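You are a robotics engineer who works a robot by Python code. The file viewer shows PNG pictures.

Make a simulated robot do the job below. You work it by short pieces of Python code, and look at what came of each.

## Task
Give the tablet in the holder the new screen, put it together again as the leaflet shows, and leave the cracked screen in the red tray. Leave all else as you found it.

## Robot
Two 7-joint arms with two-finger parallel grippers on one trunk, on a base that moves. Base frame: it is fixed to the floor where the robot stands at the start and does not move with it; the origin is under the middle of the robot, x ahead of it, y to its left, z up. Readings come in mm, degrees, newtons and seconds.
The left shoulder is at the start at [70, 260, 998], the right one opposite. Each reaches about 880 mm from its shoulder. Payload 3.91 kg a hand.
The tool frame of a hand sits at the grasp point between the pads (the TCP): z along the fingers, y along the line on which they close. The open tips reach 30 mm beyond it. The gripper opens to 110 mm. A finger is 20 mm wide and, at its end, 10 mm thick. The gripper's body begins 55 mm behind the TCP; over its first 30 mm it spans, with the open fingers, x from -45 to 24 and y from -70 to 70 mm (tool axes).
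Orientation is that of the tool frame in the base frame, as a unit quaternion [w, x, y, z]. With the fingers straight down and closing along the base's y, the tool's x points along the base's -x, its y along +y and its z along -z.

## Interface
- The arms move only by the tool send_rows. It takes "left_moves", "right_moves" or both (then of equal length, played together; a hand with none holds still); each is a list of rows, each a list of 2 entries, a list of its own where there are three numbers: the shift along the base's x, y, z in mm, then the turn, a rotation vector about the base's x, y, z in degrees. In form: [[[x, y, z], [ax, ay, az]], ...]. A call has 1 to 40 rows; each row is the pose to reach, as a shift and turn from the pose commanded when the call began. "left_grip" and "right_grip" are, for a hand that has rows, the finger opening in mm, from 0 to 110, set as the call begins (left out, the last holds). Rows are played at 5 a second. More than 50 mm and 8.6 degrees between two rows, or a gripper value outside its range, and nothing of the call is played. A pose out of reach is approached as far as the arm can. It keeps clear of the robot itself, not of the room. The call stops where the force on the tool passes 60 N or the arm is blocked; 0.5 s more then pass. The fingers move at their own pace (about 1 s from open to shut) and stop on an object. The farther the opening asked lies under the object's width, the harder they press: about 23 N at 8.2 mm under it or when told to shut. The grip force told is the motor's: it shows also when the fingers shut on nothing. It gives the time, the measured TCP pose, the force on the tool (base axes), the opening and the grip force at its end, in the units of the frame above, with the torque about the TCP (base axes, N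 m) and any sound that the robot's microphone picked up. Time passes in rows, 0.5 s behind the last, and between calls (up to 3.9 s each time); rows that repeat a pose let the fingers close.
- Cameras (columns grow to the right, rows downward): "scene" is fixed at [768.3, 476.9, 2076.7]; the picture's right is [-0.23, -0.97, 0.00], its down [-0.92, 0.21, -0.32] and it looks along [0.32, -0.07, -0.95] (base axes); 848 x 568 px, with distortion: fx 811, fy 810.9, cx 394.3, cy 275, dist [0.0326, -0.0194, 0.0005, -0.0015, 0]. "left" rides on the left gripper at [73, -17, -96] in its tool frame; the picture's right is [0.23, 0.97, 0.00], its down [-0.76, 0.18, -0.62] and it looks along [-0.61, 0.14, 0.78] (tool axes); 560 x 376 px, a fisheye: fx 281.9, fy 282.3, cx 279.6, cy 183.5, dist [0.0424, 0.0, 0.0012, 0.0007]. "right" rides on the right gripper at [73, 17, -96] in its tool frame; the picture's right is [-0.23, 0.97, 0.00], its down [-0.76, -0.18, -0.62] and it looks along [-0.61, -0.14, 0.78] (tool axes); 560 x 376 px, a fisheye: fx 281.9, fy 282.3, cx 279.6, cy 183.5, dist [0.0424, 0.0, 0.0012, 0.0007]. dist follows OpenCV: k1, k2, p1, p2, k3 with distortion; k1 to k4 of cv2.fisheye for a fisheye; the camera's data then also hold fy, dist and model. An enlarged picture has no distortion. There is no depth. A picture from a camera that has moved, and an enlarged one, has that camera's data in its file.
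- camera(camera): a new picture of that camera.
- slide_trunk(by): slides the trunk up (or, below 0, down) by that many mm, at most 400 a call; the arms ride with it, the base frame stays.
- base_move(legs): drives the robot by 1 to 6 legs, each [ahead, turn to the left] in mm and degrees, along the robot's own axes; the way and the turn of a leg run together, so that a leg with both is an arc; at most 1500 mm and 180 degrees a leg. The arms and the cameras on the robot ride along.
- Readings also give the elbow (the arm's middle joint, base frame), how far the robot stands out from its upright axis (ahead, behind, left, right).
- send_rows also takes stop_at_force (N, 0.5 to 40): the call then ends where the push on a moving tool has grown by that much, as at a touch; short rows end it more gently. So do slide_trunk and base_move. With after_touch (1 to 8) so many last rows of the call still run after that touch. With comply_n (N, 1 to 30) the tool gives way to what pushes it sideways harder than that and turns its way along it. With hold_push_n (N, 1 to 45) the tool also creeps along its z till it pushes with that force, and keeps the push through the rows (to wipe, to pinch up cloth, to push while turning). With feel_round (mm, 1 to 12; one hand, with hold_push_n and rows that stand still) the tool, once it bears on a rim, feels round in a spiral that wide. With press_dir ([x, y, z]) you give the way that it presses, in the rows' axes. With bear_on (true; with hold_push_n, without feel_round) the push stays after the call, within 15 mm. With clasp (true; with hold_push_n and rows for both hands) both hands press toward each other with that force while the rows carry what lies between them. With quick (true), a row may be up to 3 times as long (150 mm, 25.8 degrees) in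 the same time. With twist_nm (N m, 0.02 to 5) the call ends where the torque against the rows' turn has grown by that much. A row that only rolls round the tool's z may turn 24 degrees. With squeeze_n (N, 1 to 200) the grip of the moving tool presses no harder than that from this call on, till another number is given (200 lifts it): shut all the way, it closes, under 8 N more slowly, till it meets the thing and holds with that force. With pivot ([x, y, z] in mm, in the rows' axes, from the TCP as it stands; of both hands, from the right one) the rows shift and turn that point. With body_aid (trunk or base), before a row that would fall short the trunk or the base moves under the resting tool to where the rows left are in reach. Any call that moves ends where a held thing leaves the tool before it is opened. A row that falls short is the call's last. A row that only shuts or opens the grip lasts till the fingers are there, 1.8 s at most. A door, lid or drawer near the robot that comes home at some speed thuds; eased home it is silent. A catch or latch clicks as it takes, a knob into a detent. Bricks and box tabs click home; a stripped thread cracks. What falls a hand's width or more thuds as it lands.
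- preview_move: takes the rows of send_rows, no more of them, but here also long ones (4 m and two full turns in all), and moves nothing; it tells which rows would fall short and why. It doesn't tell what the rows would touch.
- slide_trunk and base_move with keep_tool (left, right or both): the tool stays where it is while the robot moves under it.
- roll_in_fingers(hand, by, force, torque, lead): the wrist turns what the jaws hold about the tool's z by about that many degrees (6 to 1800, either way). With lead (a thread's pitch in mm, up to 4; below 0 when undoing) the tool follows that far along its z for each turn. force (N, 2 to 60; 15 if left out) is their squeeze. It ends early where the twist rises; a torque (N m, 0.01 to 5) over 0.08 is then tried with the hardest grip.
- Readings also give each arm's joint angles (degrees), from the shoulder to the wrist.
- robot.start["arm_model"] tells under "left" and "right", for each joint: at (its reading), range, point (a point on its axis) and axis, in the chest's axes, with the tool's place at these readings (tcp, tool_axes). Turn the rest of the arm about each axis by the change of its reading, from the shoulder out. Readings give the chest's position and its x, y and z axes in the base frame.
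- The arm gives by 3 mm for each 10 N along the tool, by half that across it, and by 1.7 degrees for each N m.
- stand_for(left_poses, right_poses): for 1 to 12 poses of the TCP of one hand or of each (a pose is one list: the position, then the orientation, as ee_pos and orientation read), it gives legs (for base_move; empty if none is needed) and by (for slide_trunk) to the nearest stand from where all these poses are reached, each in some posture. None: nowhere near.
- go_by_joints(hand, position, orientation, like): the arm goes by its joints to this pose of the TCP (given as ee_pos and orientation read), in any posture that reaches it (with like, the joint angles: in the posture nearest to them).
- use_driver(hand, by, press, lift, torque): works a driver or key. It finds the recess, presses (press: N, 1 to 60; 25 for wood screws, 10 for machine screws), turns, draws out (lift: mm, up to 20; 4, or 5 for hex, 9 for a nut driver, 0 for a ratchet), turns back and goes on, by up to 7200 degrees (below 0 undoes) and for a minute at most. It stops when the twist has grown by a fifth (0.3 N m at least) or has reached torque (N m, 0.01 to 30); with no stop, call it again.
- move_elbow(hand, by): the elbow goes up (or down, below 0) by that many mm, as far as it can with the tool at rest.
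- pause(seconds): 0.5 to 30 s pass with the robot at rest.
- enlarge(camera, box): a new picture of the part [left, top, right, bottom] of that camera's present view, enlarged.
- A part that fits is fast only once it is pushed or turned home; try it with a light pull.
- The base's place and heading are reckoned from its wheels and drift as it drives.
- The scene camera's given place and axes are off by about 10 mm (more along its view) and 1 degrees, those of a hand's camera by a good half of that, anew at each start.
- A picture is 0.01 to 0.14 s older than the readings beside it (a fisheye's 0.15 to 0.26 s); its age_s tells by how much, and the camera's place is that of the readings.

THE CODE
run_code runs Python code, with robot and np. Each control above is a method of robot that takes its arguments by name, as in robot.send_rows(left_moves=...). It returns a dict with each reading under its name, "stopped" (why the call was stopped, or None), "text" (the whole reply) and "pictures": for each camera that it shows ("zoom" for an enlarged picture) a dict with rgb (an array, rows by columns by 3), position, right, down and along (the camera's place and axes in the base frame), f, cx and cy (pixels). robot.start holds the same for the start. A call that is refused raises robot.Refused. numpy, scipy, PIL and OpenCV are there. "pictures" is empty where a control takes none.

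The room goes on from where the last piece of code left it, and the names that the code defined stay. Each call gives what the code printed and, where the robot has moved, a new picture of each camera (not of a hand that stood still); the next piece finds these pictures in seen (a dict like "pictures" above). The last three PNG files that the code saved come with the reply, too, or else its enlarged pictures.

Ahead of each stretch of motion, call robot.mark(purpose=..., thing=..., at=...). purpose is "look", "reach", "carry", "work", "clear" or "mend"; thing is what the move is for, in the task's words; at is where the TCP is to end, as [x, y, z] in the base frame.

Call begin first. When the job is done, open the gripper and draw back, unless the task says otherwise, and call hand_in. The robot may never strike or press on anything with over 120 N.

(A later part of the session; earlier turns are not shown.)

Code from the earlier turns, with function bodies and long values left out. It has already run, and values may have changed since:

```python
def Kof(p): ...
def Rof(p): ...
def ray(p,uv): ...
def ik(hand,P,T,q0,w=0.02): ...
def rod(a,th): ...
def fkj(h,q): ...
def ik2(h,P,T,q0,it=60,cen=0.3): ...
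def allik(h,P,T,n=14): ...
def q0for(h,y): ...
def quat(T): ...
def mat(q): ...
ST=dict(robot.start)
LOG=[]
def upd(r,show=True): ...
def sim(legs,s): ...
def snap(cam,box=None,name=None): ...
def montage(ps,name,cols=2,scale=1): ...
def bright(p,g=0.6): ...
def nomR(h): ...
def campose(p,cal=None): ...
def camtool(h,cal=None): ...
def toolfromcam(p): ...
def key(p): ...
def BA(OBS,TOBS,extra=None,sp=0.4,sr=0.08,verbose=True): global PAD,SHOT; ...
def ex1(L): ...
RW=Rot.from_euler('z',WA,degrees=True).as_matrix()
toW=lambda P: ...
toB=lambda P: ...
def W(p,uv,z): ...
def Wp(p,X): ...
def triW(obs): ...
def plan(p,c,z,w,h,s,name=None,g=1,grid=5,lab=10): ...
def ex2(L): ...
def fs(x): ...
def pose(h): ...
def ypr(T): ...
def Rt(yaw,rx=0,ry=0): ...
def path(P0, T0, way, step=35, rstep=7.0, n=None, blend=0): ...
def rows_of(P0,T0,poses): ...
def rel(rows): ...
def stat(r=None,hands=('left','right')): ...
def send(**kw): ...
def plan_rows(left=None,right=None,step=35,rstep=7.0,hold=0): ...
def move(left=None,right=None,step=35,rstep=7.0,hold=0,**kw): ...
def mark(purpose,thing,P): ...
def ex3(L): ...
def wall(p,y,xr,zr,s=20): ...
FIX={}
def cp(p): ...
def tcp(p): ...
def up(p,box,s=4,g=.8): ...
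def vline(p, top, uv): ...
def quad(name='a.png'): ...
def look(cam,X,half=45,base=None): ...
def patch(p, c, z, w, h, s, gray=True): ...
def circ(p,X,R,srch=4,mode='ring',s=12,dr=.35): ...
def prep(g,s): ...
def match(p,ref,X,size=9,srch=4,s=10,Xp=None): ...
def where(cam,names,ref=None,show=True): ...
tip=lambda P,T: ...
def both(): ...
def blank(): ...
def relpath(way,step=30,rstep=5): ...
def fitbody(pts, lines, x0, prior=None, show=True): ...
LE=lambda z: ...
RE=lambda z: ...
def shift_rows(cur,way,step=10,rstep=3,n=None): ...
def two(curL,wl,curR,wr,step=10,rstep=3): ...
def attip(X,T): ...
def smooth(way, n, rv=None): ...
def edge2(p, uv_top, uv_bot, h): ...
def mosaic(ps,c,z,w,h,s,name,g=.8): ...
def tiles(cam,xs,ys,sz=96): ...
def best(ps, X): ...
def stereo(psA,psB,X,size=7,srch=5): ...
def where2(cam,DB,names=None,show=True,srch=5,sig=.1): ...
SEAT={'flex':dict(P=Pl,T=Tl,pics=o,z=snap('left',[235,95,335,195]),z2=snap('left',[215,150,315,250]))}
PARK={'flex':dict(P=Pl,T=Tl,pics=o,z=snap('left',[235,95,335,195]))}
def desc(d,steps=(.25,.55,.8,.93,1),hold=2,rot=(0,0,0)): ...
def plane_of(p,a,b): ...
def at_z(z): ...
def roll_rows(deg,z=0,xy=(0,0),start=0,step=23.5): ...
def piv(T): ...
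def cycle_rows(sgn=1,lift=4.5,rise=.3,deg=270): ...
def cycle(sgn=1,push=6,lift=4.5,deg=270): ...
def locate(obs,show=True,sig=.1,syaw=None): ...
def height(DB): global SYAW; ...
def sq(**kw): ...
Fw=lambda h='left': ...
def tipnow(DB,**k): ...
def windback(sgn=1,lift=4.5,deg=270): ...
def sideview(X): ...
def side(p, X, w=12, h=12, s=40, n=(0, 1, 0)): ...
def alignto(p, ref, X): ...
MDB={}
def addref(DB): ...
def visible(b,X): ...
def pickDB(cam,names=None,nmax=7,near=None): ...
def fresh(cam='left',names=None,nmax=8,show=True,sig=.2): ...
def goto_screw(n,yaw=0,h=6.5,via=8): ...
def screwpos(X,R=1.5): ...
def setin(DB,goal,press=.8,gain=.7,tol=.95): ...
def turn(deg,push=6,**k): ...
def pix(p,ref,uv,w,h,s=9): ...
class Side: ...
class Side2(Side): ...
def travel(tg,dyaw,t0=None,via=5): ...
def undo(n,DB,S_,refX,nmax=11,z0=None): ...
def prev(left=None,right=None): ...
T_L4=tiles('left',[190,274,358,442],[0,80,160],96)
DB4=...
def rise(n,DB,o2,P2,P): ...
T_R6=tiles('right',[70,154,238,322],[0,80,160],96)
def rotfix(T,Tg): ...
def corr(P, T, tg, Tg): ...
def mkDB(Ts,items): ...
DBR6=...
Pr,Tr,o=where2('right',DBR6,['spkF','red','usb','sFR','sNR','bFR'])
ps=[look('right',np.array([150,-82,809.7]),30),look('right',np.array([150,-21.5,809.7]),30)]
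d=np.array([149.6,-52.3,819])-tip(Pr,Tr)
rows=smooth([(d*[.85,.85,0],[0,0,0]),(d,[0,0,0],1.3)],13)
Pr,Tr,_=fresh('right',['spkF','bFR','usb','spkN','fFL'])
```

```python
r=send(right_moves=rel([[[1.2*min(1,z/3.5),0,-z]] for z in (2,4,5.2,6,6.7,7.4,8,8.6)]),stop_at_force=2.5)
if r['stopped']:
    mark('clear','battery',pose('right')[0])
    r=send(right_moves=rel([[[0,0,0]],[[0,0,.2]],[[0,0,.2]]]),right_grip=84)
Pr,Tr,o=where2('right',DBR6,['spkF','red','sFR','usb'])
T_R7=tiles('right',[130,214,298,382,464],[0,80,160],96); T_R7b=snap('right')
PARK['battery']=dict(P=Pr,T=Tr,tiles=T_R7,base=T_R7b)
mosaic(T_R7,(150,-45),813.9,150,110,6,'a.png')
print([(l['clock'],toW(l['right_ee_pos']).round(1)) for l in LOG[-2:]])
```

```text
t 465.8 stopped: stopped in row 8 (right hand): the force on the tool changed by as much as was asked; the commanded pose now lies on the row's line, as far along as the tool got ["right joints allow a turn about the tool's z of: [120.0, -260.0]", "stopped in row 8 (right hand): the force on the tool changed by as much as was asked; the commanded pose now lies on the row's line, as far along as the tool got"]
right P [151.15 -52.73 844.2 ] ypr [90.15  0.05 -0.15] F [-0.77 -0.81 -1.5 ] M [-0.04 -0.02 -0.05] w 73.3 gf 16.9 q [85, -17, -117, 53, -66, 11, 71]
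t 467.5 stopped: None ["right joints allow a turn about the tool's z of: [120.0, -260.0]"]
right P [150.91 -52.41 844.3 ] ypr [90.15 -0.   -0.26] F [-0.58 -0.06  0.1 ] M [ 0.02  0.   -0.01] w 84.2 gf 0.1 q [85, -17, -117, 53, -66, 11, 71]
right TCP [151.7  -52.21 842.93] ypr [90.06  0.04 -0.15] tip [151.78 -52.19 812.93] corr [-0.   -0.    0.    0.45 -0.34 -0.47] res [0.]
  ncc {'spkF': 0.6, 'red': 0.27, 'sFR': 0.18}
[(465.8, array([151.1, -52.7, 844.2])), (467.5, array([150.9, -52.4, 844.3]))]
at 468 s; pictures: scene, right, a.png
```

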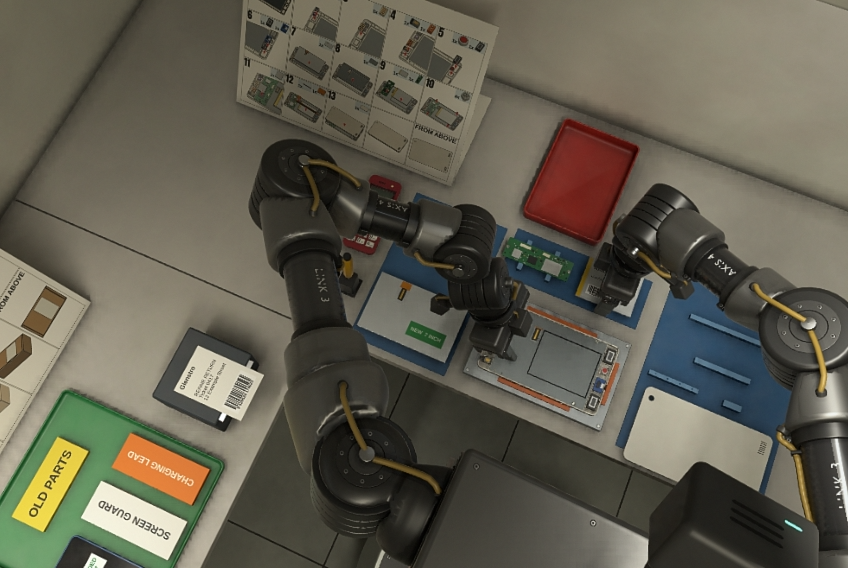

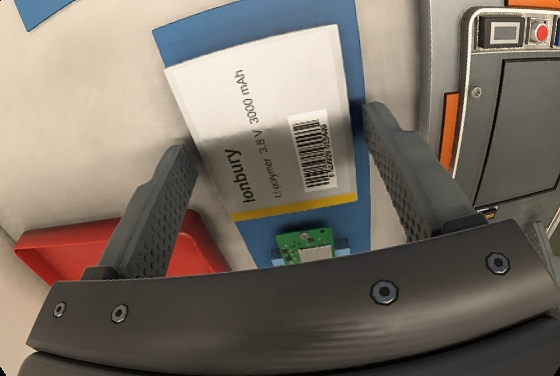

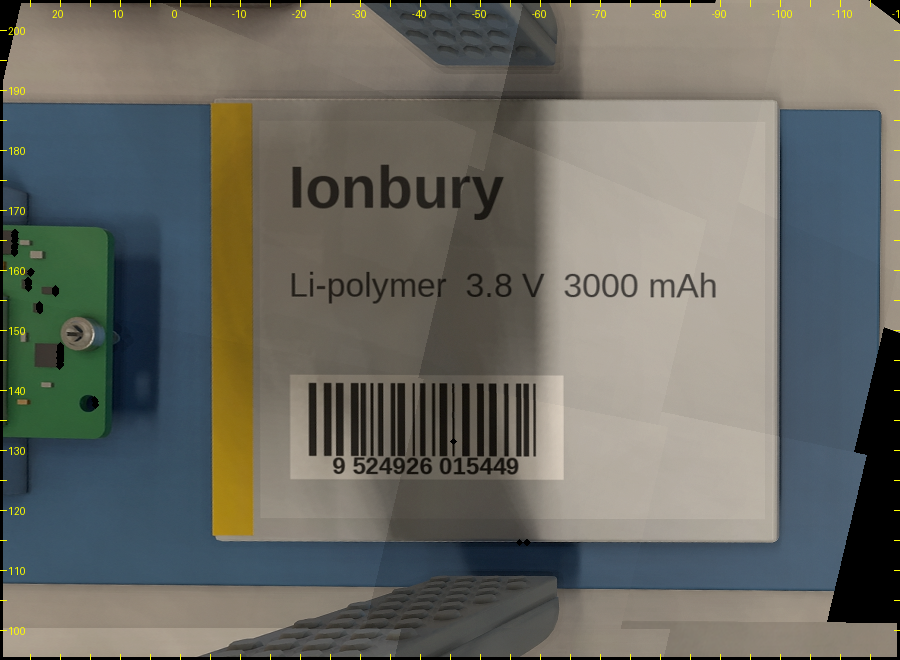

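```python
Pl,Tl=pose('left');Pq,Tq=pose('right')
mark('reach','mid plate (by the rim of its battery bay)',[-0.5,-2,856])
r=move(left=[(Pl+[0,0,20],Tl,12),attip((8,115,848),Rt(-105,-14)),attip((20,140,850),Rt(-140,-5)),attip((26,148,850),Rt(180))],
       right=[(Pq+[0,0,14],Rt(90),6),attip((110,-42,836),Rt(90),)+(14,),attip((15,-6,834),Rt(90))+(14,),attip((-.5,-2,826),Rt(90))+(7,)],hold=3,step=26,rstep=8)
DBR6f={k:DBR6[k] for k in ['spkF','red','usb','sFR','sNR','bFR']}
Pr,Tr,o=where2('right',DBR6f)
T_R8=tiles('right',[70,154,238,322],[0,80,160],96);T_R8b=snap('right')
mosaic(T_R8,(0,-20),815.1,190,130,5.5,'a.png')
```

```text
t 472.4 stopped: None ["left joints allow a turn about the tool's z of: [160.0, -180.0]", "right joints allow a turn about the tool's z of: [70.0, -280.0]"]
left P [ 25.57 147.77 873.1 ] ypr [-179.49   -0.11   -0.4 ] F [-0.1  0.3  0.1] M [-0.   -0.01 -0.02] w 40.2 gf 0.0 q [89, 39, -112, 123, -71, -13, -6]
right P [  0.77  -2.46 856.  ] ypr [89.99 -0.26  0.26] F [-0.36 -0.02  0.5 ] M [ 0.04  0.03 -0.02] w 84.2 gf 0.2 q [84, -18, -108, 84, -73, -4, 101]
right TCP [ -0.2   -1.9  856.12] ypr [90.07 -0.12  0.38] tip [ -0.4   -1.96 826.12] corr [ 0.01  0.    0.   -0.6   0.88 -0.32] res [0.]
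  ncc {'sFR': 0.83}
at 472 s; pictures: scene, right, left, a.png
```

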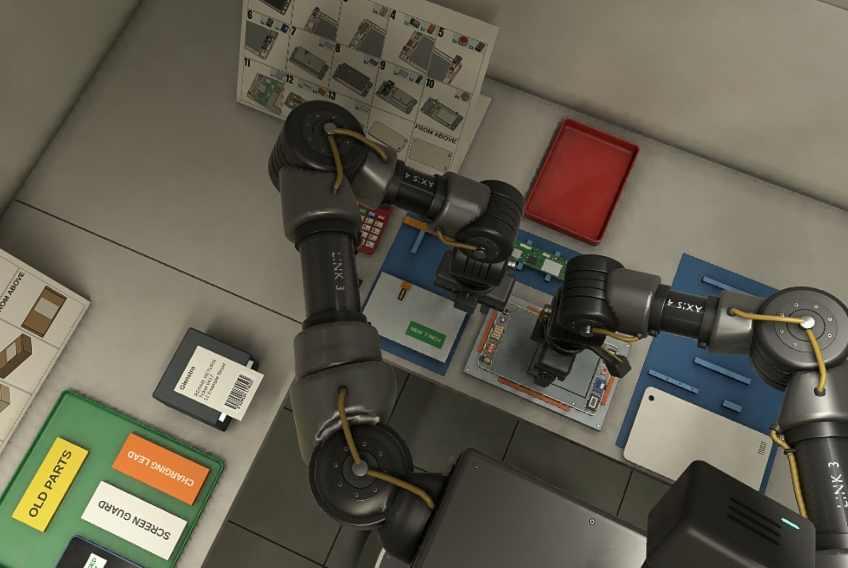

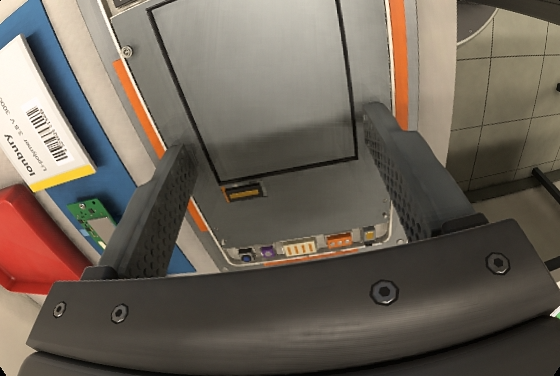

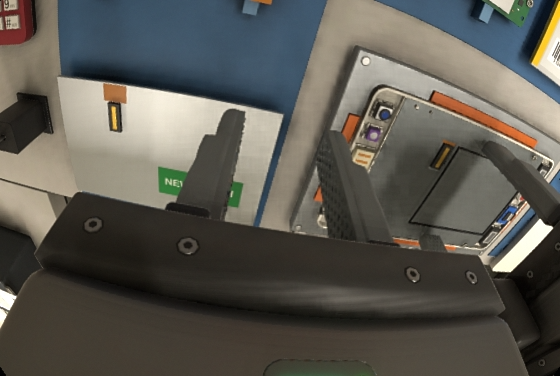

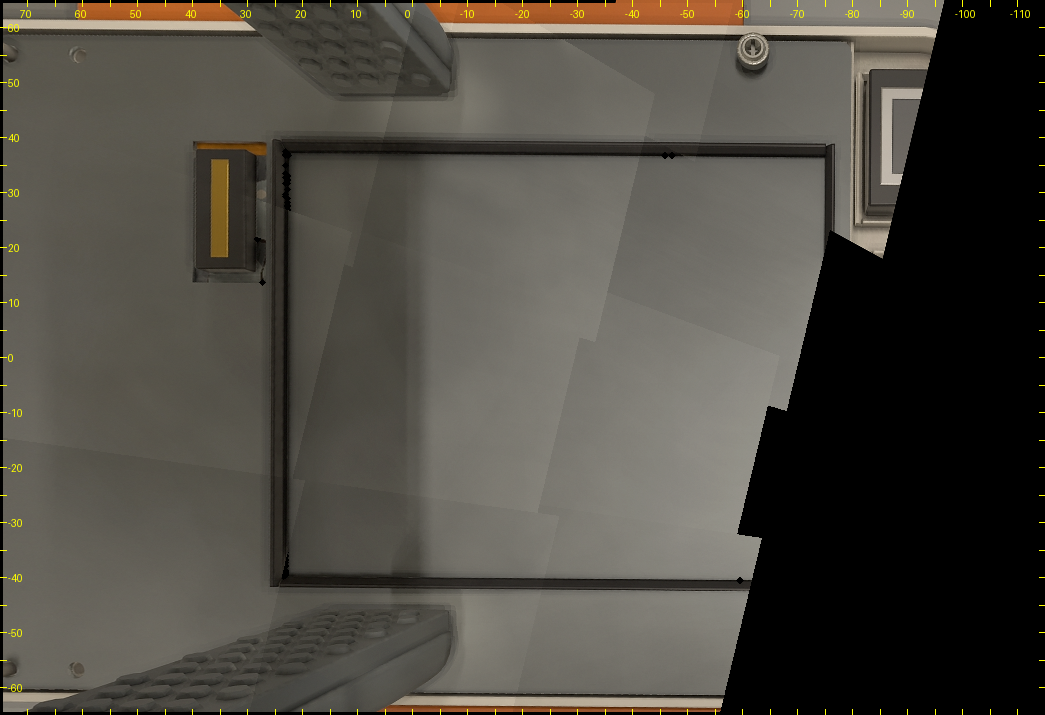

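```python
DBR6b=mkDB(T_R6,[('sFR',[54.1,-62,818.4],7),('con',[26,30.5,817],(8,18)),('hFL',[54.1,58.1,815.1],6),('hNL',[-55.2,58,815.1],6),('pNL',[-55.3,69.7,816.5],5),('rimF',[38.6,-75.8,817.2],4)])
DBR6b['rimFL']=(best(T_L4,np.array([38.8,21.5,817.2])),np.array([38.8,21.5,817.2]),4)
for n in ['purple','sim','dots','yellow']: DBR6b[n]=(MDB[n][2][-1],MDB[n][0],MDB[n][1])
FIX.pop(key(snap('right')),None)
Pr,Tr,o=where2('right',DBR6b)
mosaic(T_R8,(0,10),815.1,190,130,5.5,'a.png')
P,T,DBl=fresh('left',['purple','cam','bFL','bNL','fFL','spkF','bFR'],nmax=10)
T_L7=tiles('left',[40,124,208,292,376,460],[30,110,190],96)
```

```text
right TCP [  0.68  -2.06 853.88] ypr [90.35 -0.17  0.24] tip [  0.55  -2.15 823.88] corr [-0.05 -0.14  0.29  0.38  0.71 -2.55] res [0.03 0.4  0.49 0.04 0.06 0.14 0.45 0.4 ]
  ncc {'sFR': 0.85, 'con': 0.94, 'hFL': 0.39, 'hNL': 0.48, 'pNL': 0.78, 'rimF': 0.85, 'rimFL': 0.49, 'purple': 0.87, 'sim': 0.95, 'dots': 0.57, 'yellow': 0.58}
left TCP [ 25.09 148.41 873.22] ypr [-179.52    0.05   -0.4 ] tip [ 25.3  148.43 843.22] corr [ 0.08 -0.01 -0.02 -0.92 -0.6   1.24] res [0.35 0.21 0.3  1.25 0.27]
  ncc {'purple': 0.85, 'bFL': 0.85, 'cam': 0.66, 'fFL': 0.64, 'spkF': 0.57}
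at 472 s; pictures: a.png
```

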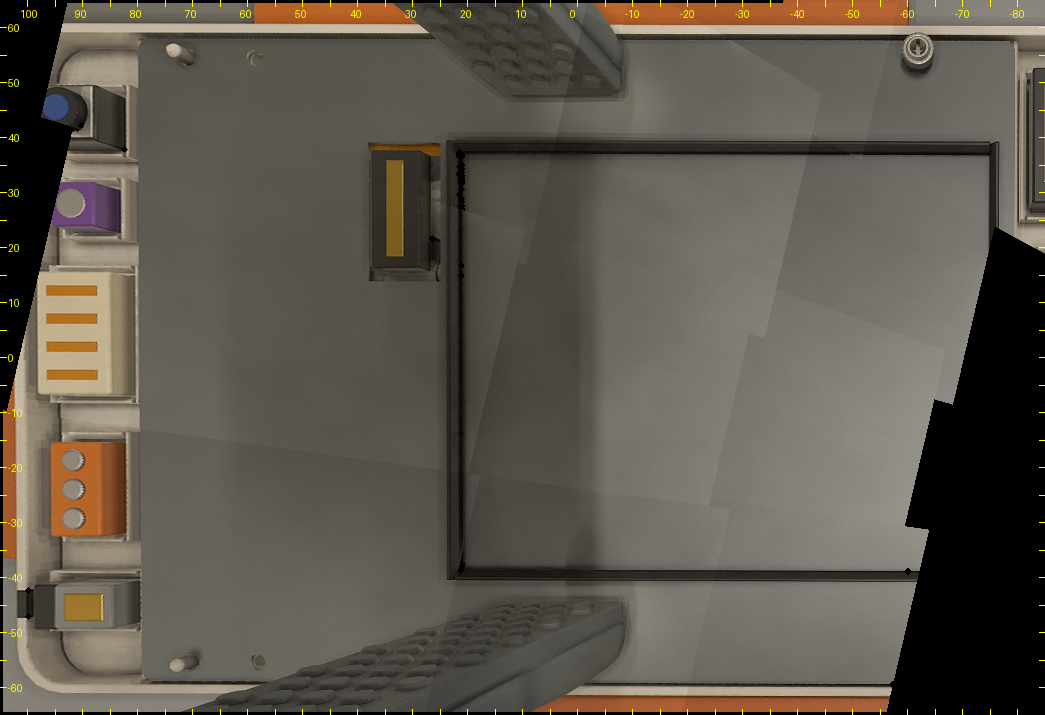

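```python
SEAT['plate']=dict(tiles=T_R8,base=T_R8b,lt=T_L7)
DBR8=mkDB(T_R8,[('sFR',[54.1,-62,818.4],7),('con',[26,30.5,817],(8,18)),('pNL',[-55.3,69.7,816.5],5),('pFL',[54.5,69.7,816.5],5),('rimF',[38.6,-75.8,817.2],4),('purple',[27.1,88.8,816.9],7),('sim',[4,88.5,817.4],(12,18)),('dots',[-24,88.6,817.2],(8,16)),('yellow',[-45,86,817],8),('spkF',[42,-86,817.4],(6,12)),('fenF',[60.5,-60.5,812.8],5)])
d,rv=corr(Pr,Tr,[-.5,-2,816],Rt(90));print(d,rv)
mark('reach','mid plate (by the rim of its battery bay)',[-0.5,-2,846])
r=send(right_moves=rel([[[d[0]*min(1,z/4),d[1]*min(1,z/4),-z],rv*min(1,z/4)] for z in (2,4,5.5,6.5,7.3,8,8.6,9.2)]),stop_at_force=2.5)
Pr,Tr,o=where2('right',DBR8)
if r['stopped'] and abs(Pr[0]+.5)<1.5 and tip(Pr,Tr)[2]<816.8:
    r=send(right_moves=rel([[[0,0,0]]]*4),right_grip=0,squeeze_n=18)
    Pr,Tr,o=where2('right',DBR8)
montage([look('right',np.array([39,-8,817]),30),look('right',np.array([-39,-8,817]),30)],'a.png')
```

```text
[-1.18  0.06 -7.88] [ 0.17 -0.24 -0.35]
t 474.5 stopped: stopped in row 8 (right hand): the force on the tool changed by as much as was asked; the commanded pose now lies on the row's line, as far along as the tool got ["right joints allow a turn about the tool's z of: [70.0, -280.0]", "stopped in row 8 (right hand): the force on the tool changed by as much as was asked; the commanded pose now lies on the row's line, as far along as the tool got"]
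right P [ -2.34  -1.77 847.8 ] ypr [89.63  0.05  0.1 ] F [-0.56  0.08  0.2 ] M [0.01 0.06 0.01] w 84.3 gf 0.1 q [83, -18, -109, 84, -73, -5, 101]
right TCP [ -2.81  -0.87 846.2 ] ypr [89.79  0.05 -0.12] tip [ -2.75  -0.84 816.2 ] corr [-0.07 -0.03  0.27 -0.3   0.28 -2.21] res [0.16 0.01 0.02 0.06 0.07 0.01 0.07 0.07 0.04 0.18]
  ncc {'sFR': 0.91, 'con': 0.76, 'pNL': 0.93, 'pFL': 0.95, 'rimF': 0.97, 'purple': 0.96, 'sim': 0.98, 'dots': 0.95, 'yellow': 0.94, 'fenF': 0.92}
at 474 s; pictures: scene, right, a.png
```

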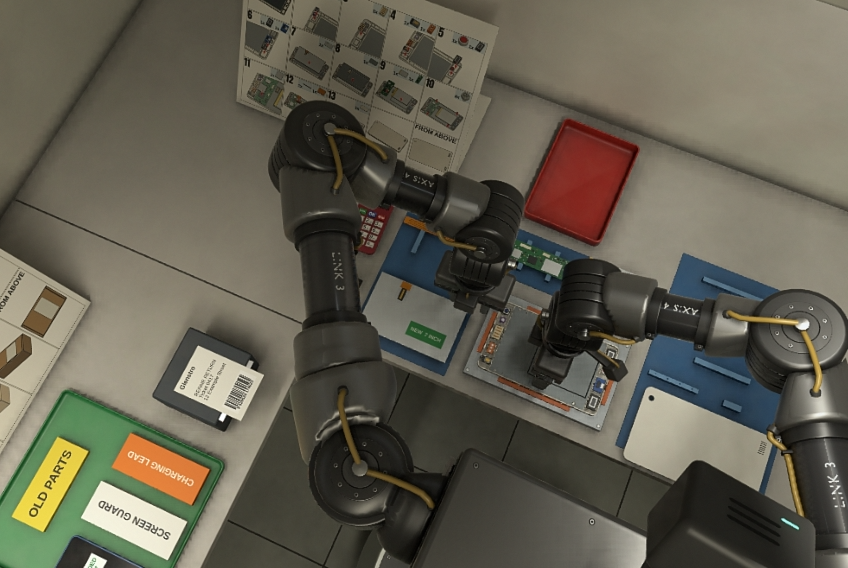

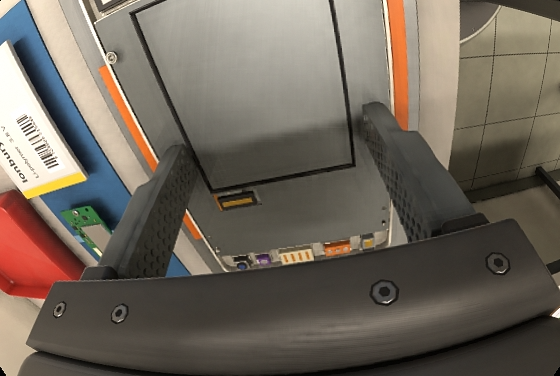

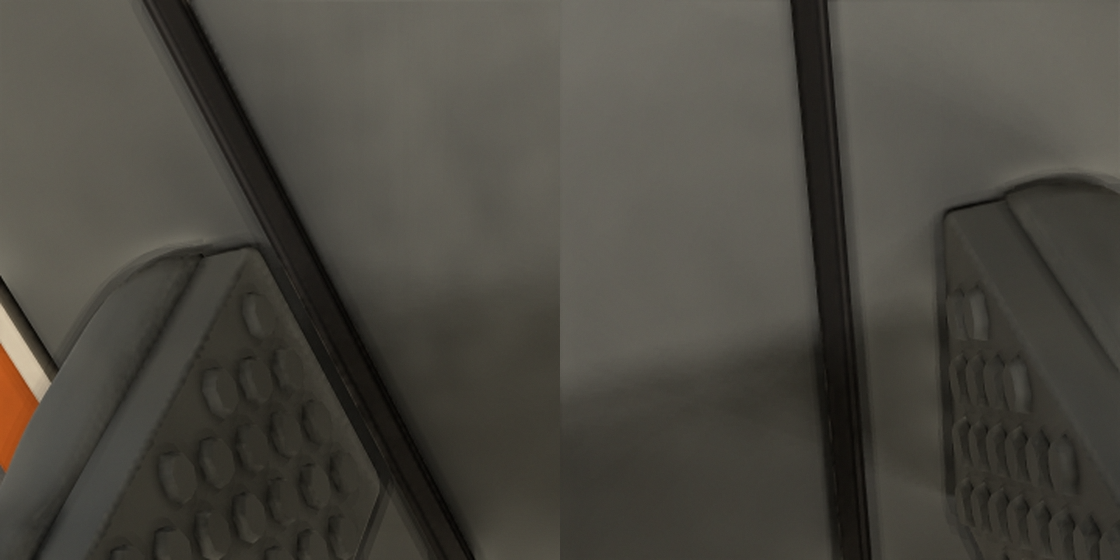

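```python
r=send(right_moves=rel([[[1.5,-.3,0],[0,0,.2]]]+[[[1.9,-.4,0],[0,0,.2]]]*4),right_grip=0,squeeze_n=18)
Pr,Tr,o=where2('right',DBR8)
montage([look('right',np.array([39,-8,817]),30),look('right',np.array([-39,-8,817]),30)],'a.png')
```

```text
t 475.5 stopped: None ["right joints allow a turn about the tool's z of: [70.0, -280.0]"]
right P [  0.99  -0.56 846.9 ] ypr [89.63  0.15  0.05] F [-1.76  2.55 -0.9 ] M [0.02 0.04 0.01] w 77.7 gf 18.0 q [83, -18, -109, 84, -73, -5, 101]
right TCP [ -0.62  -1.13 846.31] ypr [89.86  0.1  -0.06] tip [ -0.59  -1.08 816.31] corr [-0.06 -0.07  0.35 -1.05 -0.05 -1.65] res [0.33 0.06 0.17 0.2  0.21 0.13 0.16 0.06 0.11 0.04]
  ncc {'sFR': 0.92, 'con': 0.75, 'pNL': 0.64, 'pFL': 0.83, 'rimF': 0.96, 'purple': 0.96, 'sim': 0.99, 'dots': 0.96, 'yellow': 0.92, 'fenF': 0.91}
at 476 s; pictures: scene, right, a.png
```

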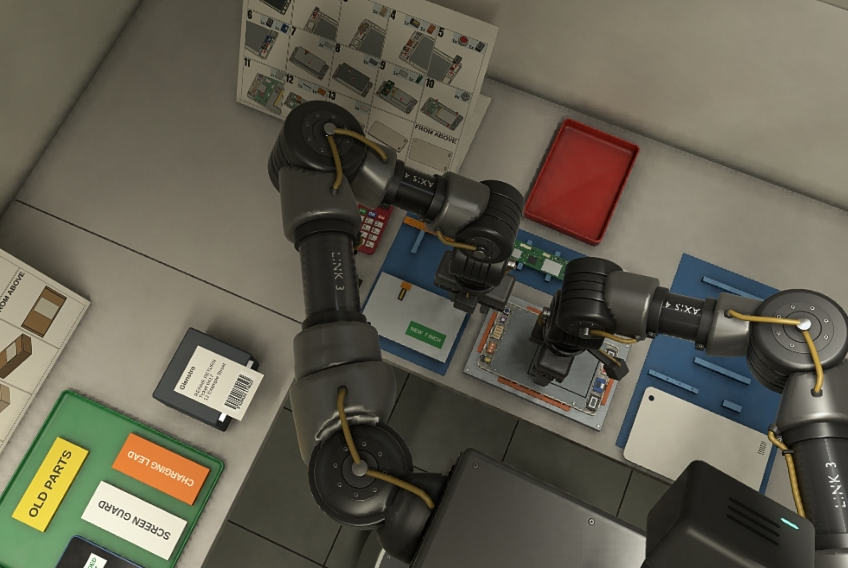

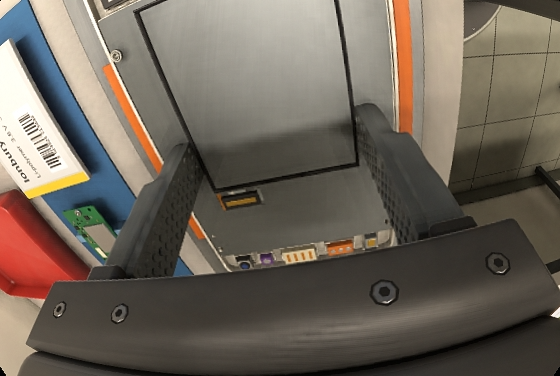

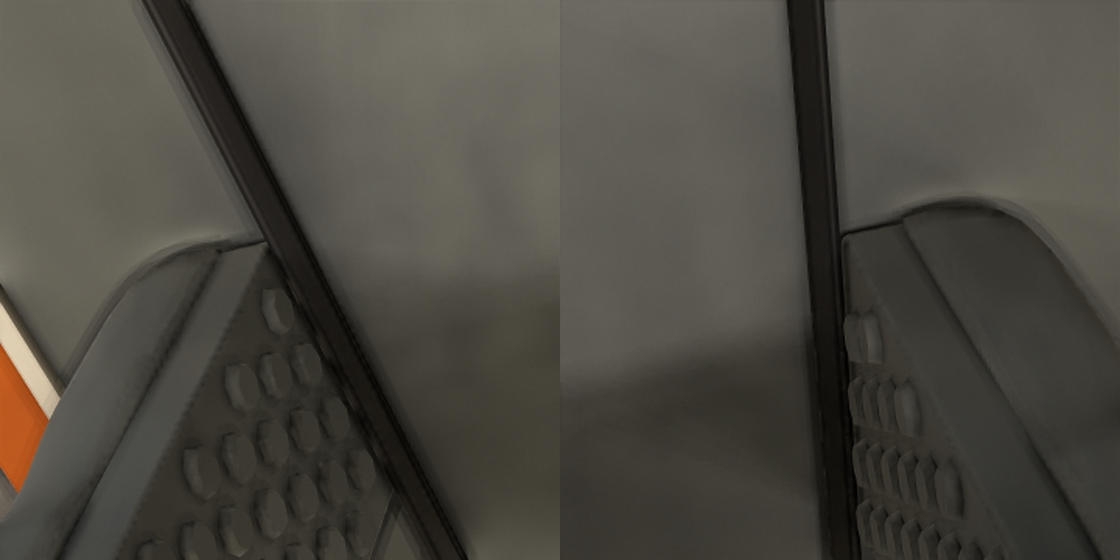

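```python
SEAT['plate'].update(P=Pr,T=Tr,pics=o,grip_tiles=tiles('right',[70,154,238,322],[0,80,160],96))
A0=[look('left',np.array([54,75,815]),22),look('left',np.array([-54,75,815]),22),look('left',np.array([54,-62,815]),22)]
mark('carry','mid plate',[-.6,-1,850])
r=send(right_moves=rel([[[-.25,.35,z]] for z in (.3,1,1.8,2.8,4,4,4)]),stop_at_force=6)
A1=[look('left',np.array([54,75,815]),22),look('left',np.array([-54,75,815]),22),look('left',np.array([54,-62,815]),22)]
montage(A0+A1,'a.png',3,.8)
```

```text
t 477.1 stopped: None ["right joints allow a turn about the tool's z of: [70.0, -280.0]"]
right P [  0.23  -2.23 850.8 ] ypr [89.63  0.15  0.05] F [-1.78  2.41  0.  ] M [0.03 0.03 0.01] w 77.7 gf 17.9 q [84, -18, -108, 84, -73, -4, 101]
at 477 s; pictures: scene, right, a.png
```

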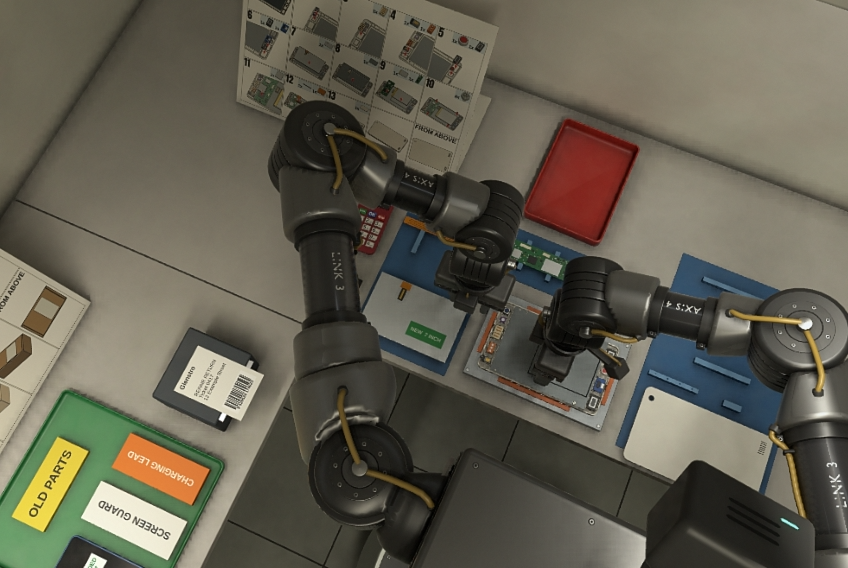

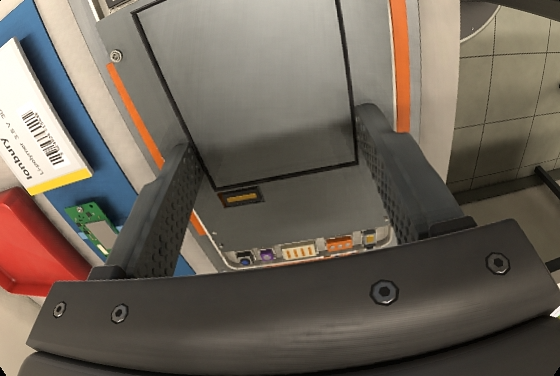

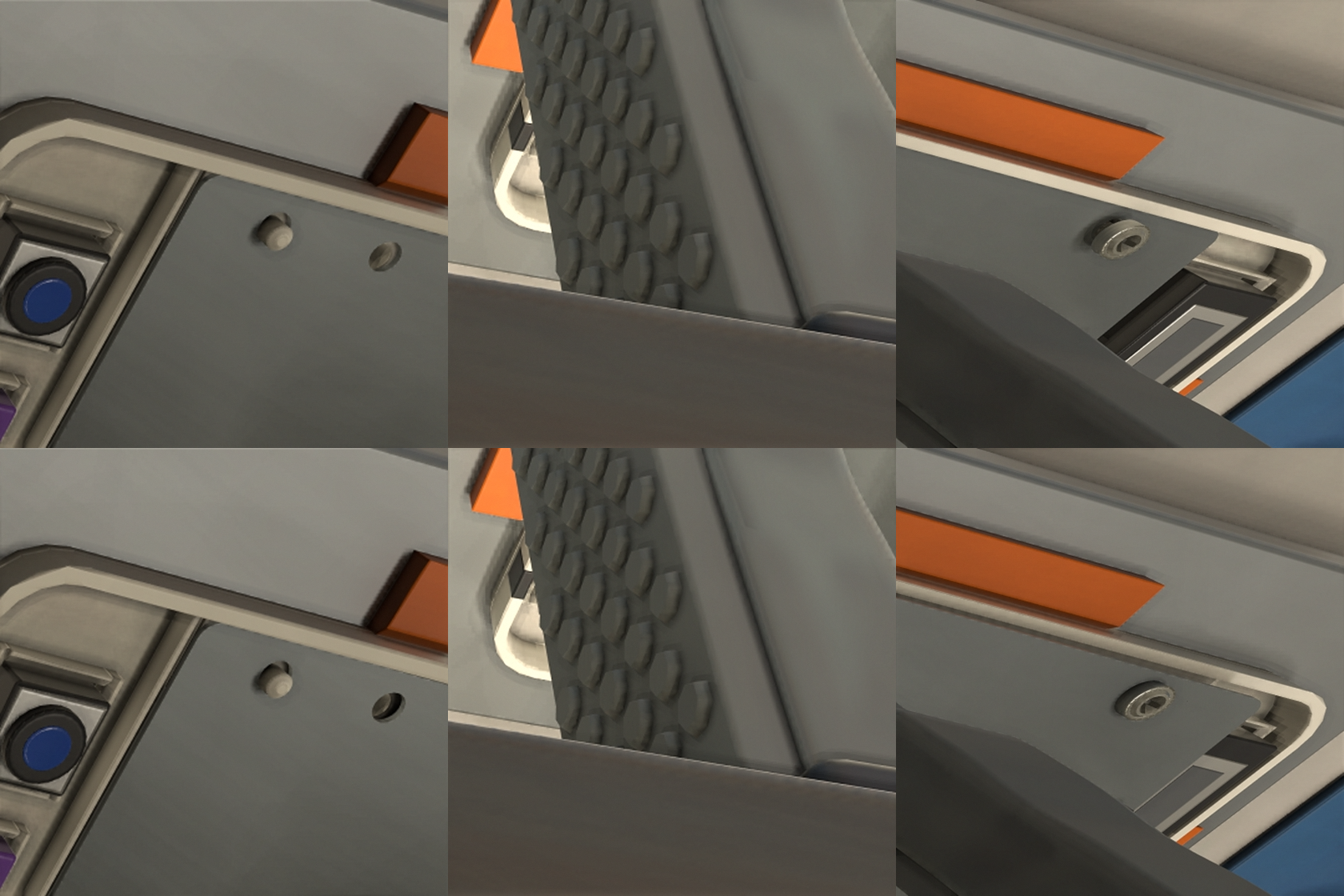

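```python
mark('carry','mid plate',[-1,-.5,850])
r=send(right_moves=rel([[[-.35,.5,0]]]*4),squeeze_n=200,right_grip=0)
print(ST.get('right_mean force'), np.array(ST['right_mean force'])@RW if 'right_mean force' in ST else '', np.array(ST['right_ft_torque'])@RW)
Pr,Tr,o=where2('right',DBR8,['purple','sim','dots','yellow','fenF','spkF'])
A1=[look('left',np.array([54,75,815]),22),look('right',np.array([54,68,815]),14),look('right',np.array([-55,68,815]),14)]
montage(A1,'a.png',3,.8)
```

```text
t 478.0 stopped: None ["right joints allow a turn about the tool's z of: [70.0, -280.0]"]
right P [  0.71  -2.38 851.9 ] ypr [89.74  0.1   0.2 ] F [-1.64  0.03  0.2 ] M [-0.02  0.05  0.04] w 77.6 gf 22.3 q [84, -18, -108, 84, -73, -4, 101]
[-0.41, 1.27, -0.84] [-1.08  0.78 -0.84] [-0.02  0.05  0.04]
right TCP [ -1.78  -0.96 849.4 ] ypr [89.28  0.43  0.02] tip [ -1.79  -0.74 819.4 ] corr [ 0.38 -0.06 -0.39 -2.37 -0.12 -3.09] res [0.39 0.27 0.12 0.29 0.22]
  ncc {'purple': 0.97, 'sim': 0.97, 'dots': 0.93, 'yellow': 0.91, 'fenF': 0.53}
at 478 s; pictures: scene, a.png
```

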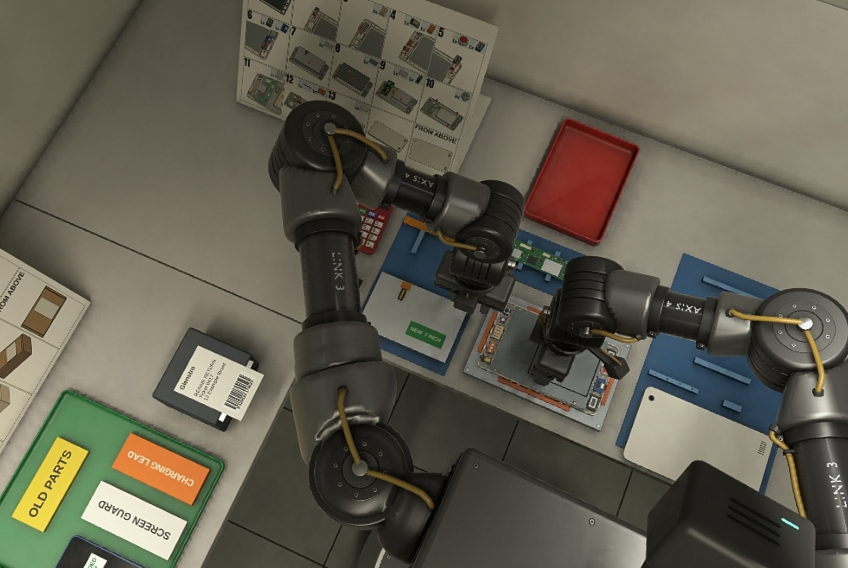

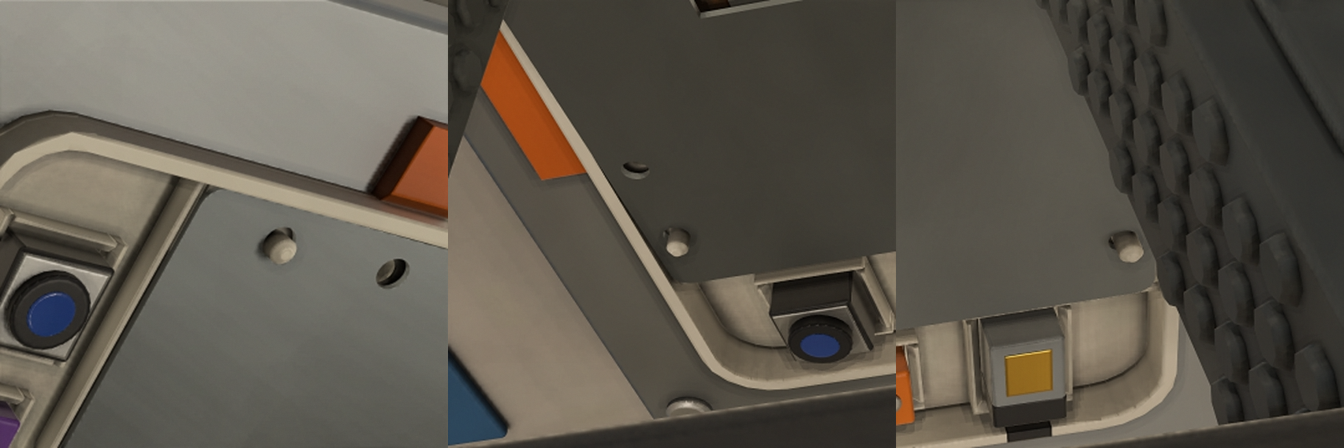

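```python
r=send(right_moves=rel([[[-.2,.1,z]] for z in (.5,1.2,2,3,4.2,5.5,5.5,5.5)]),stop_at_force=5)
print(np.array(ST['right_mean force'])@RW)
A1=[look('left',np.array([54,75,815]),22),look('right',np.array([54,68,818]),14),look('right',np.array([-55,68,818]),14),look('left',np.array([54,-62,822]),30),look('left',np.array([-54,-62,822]),30)]
montage(A1,'a.png',3,.8)
```

```text
t 479.8 stopped: None ["right joints allow a turn about the tool's z of: [70.0, -280.0]"]
right P [ -0.37  -0.57 855.6 ] ypr [89.63  0.1   0.2 ] F [-0.58 -0.56 -1.  ] M [0.03 0.04 0.02] w 77.6 gf 22.9 q [84, -18, -108, 84, -74, -4, 101]
[ 0.08  0.15 -0.33]
at 480 s; pictures: scene, right, a.png
```

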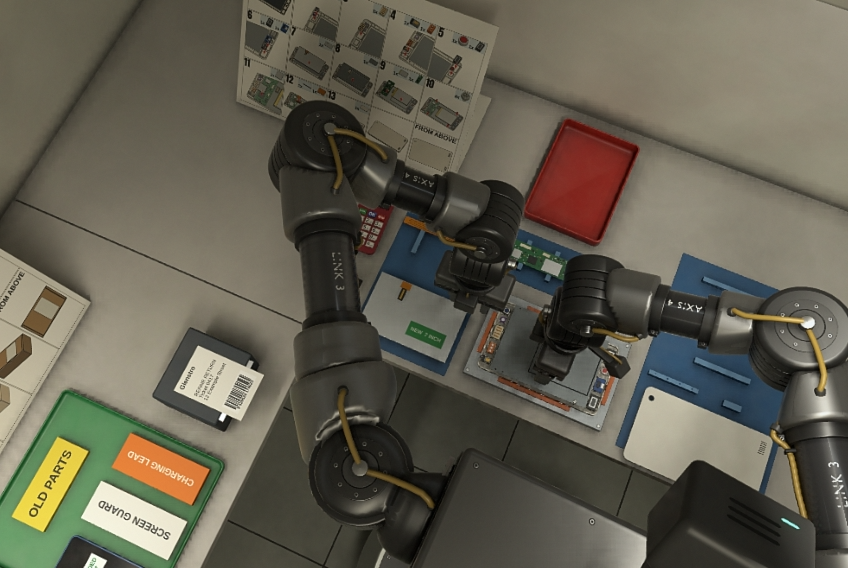

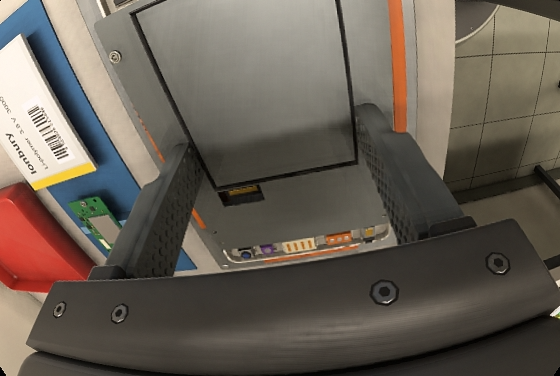

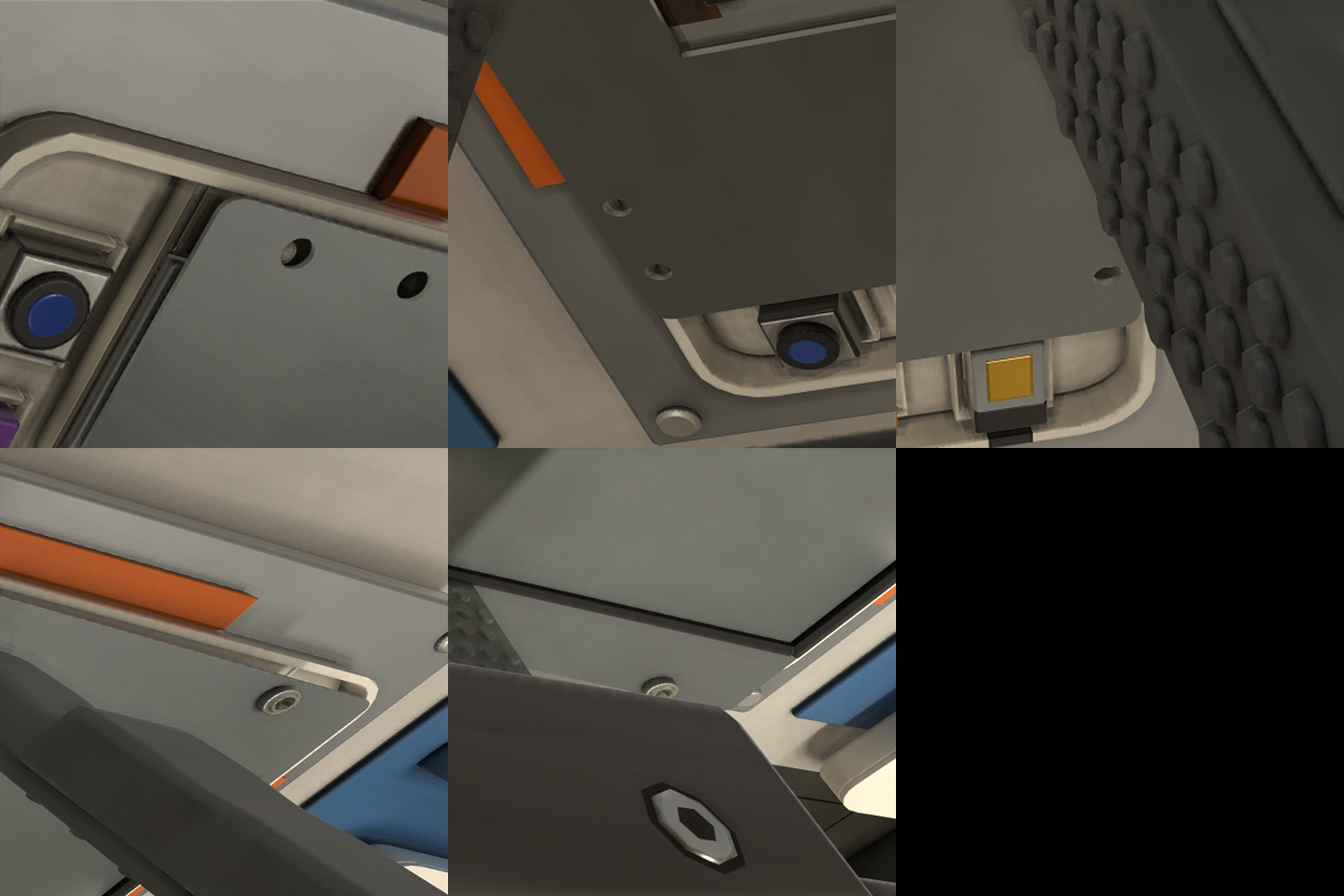

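```python
def intool(p,uv,axis,val,ref):
    # the ray of pixel uv, carried into the hand pose of picture ref, cut with a plane of the work frame
    P,T=tcp(p);P0,T0=tcp(ref);q=cp(p);o=T0@(T.T@(q['position']-P))+P0;dd=T0@(T.T@ray(q,uv)[0])
    return o+dd*(val-o[axis])/dd[axis]
def aspose(p,ref):
    # copy of p that is taken to stand where ref stood (for things that ride in the hand)
    q=dict(p);b=ref['_base'] if '_base' in ref else None
    P,T=tcp(p);P0,T0=tcp(ref);c=cp(p);R=T0@T.T
    q.update(cam='fixed',_R=R@Rof(c),_o=R@(c['position']-P)+P0);return q
_cp0=cp
def cp(p):
    if p.get('cam')=='fixed':
        q=dict(p);q['right'],q['down'],q['along']=p['_R'].T;q['position']=p['_o'];return q
    return _cp0(p)
G=SEAT['plate']['grip_tiles'];N=[aspose(p,G[0]) for p in tiles('right',[70,154,238,322],[0,80,160],96)]
for X in ([38.8,21.5,817.2],[-39.8,21.5,817.2],[38.6,-75.8,817.2],[14.5,37.7,815.1]):
    X=np.array(X);uv,c,Y=match(best(N,X),best(G,X),X,5,4);o=cp(N[0])['position'];dd=(Y-o)
    print(X,Y-X,round(c,2),'dz if vertical',(o+dd*(X[1]-o[1])/dd[1])-X)
prev(right=[attip((100,-130,842),Rt(90)),attip((194,-262.5,812),Rt(90,2))])
```

```text
[ 38.8  21.5 817.2] [-1.06 -1.34  0.  ] 0.56 dz if vertical [-0.16  0.   -1.76]
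[-39.8  21.5 817.2] [ 0.34 -1.3   0.  ] 0.96 dz if vertical [ 0.05  0.   -1.71]
[ 38.6 -75.8 817.2] [ 1.88 -0.01  0.  ] 0.97 dz if vertical [1.81 0.   0.13]
[ 14.5  37.7 815.1] [-0.7  -3.03  0.  ] 0.63 dz if vertical [ 0.31  0.   -3.48]
every row is in reach
at 480 s; pictures: scene, 1845_zoom.png, 1846_zoom.png, 1847_zoom.png
```

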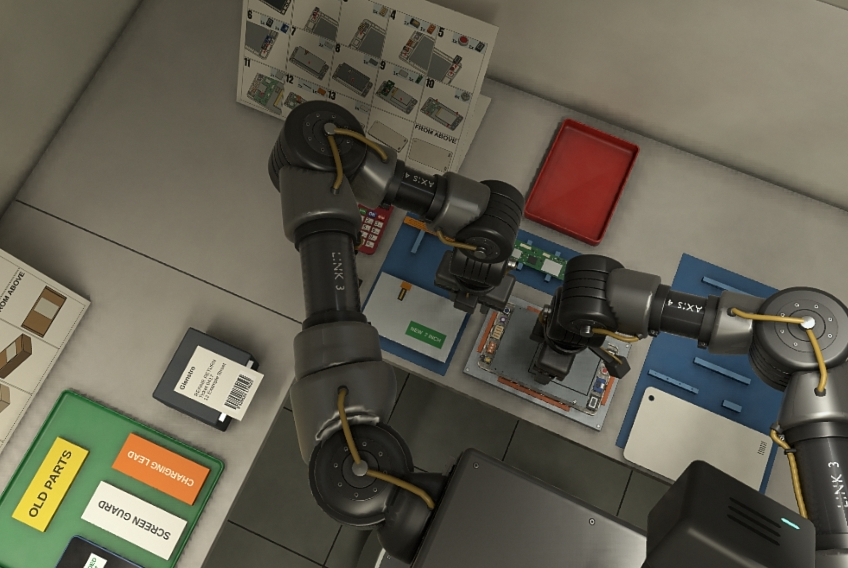

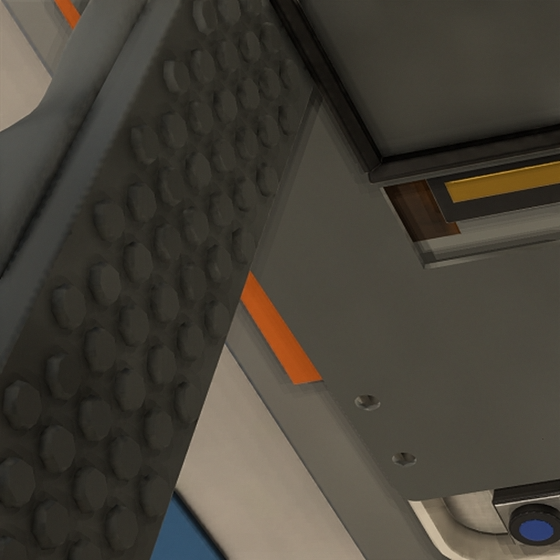

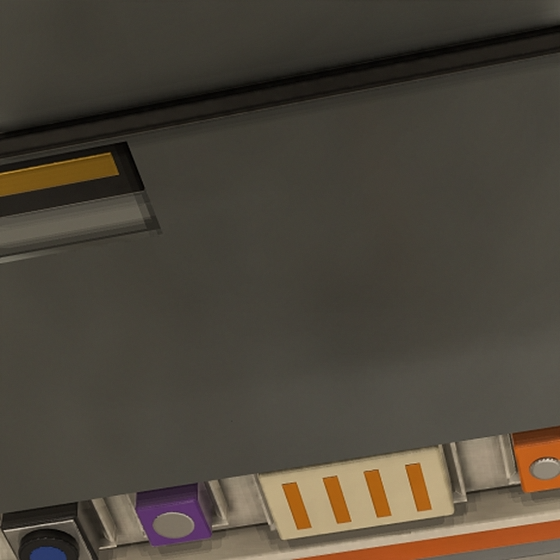

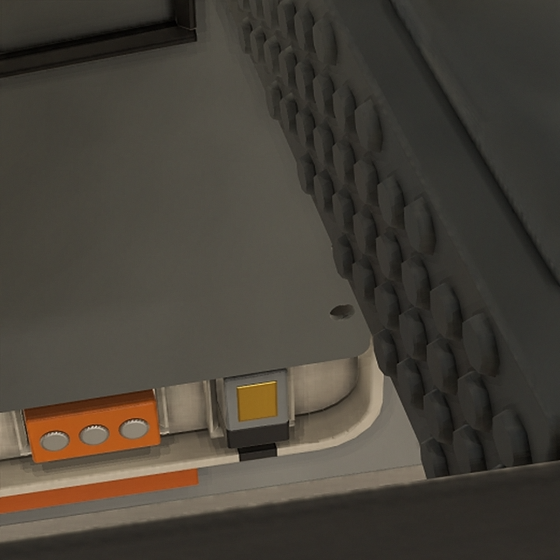

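```python
Pq,Tq=pose('right');t0=np.array([-1.4,-.6,824.9]);d=np.array([194,-262.5,820])-t0
rv=np.array([3.4,0,.3]);off=np.array([0,-30*np.sin(np.radians(3.4)),0])
rr=smooth([([0,0,10],rv*.7,2.5),([14,-18,16]+off,rv,1.3),(d*[.9,.9,0]+[0,0,12]+off,rv),(d+off,rv,1.5)],24)
Pl,Tl=pose('left');dl=np.array([26,30.7,831])-np.array([25.3,148.4,843.2]);rl=rotfix(Tl,Rt(180))
ll=[[[0,0,0],[0,0,0]]]*13+smooth([(dl*[.85,.85,0],rl),(dl,rl,1.4)],11)
mark('carry','mid plate to the parking rails',[194,-264,842])
r=send(right_moves=rr+[rr[-1]]*3,left_moves=ll+[ll[-1]]*3,left_grip=15)
P,T,o=where2('left',DB4,['purple','cam','con'])
b=snap('right');plan(b,(194,-262),809.7,240,200,4,'b.png',.8,10,20)
T_L8=tiles('left',[130,214,298,382,464],[0,80,160],96);T_L8b=snap('left')
mosaic(T_L8,(0,0),814,220,140,5,'a.png')
```

```text
t 485.3 stopped: None ["left joints allow a turn about the tool's z of: [180.0, -160.0]", "right joints allow a turn about the tool's z of: [120.0, -250.0]"]
left P [ 27.27  31.37 859.9 ] ypr [179.93  -0.18   0.18] F [ 1.3  -0.41  0.  ] M [-0.01  0.   -0.01] w 14.4 gf 0.1 q [88, 19, -112, 117, -70, -11, 8]
right P [ 196.87 -264.89  852.4 ] ypr [90.15  3.59  0.25] F [-0.07 -0.92 -0.3 ] M [-0.01  0.   -0.01] w 77.6 gf 22.0 q [88, 14, -114, 72, -63, 8, 58]
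left TCP [ 25.79  30.8  860.61] ypr [179.98  -0.12   0.16] tip [ 25.71  30.74 830.61] corr [ 0.01 -0.    0.08 -0.42 -0.87  1.97] res [0.11 0.23 0.09]
  ncc {'purple': 0.97, 'cam': 0.86, 'con': 0.67}
at 485 s; pictures: scene, right, left, b.png, a.png
```

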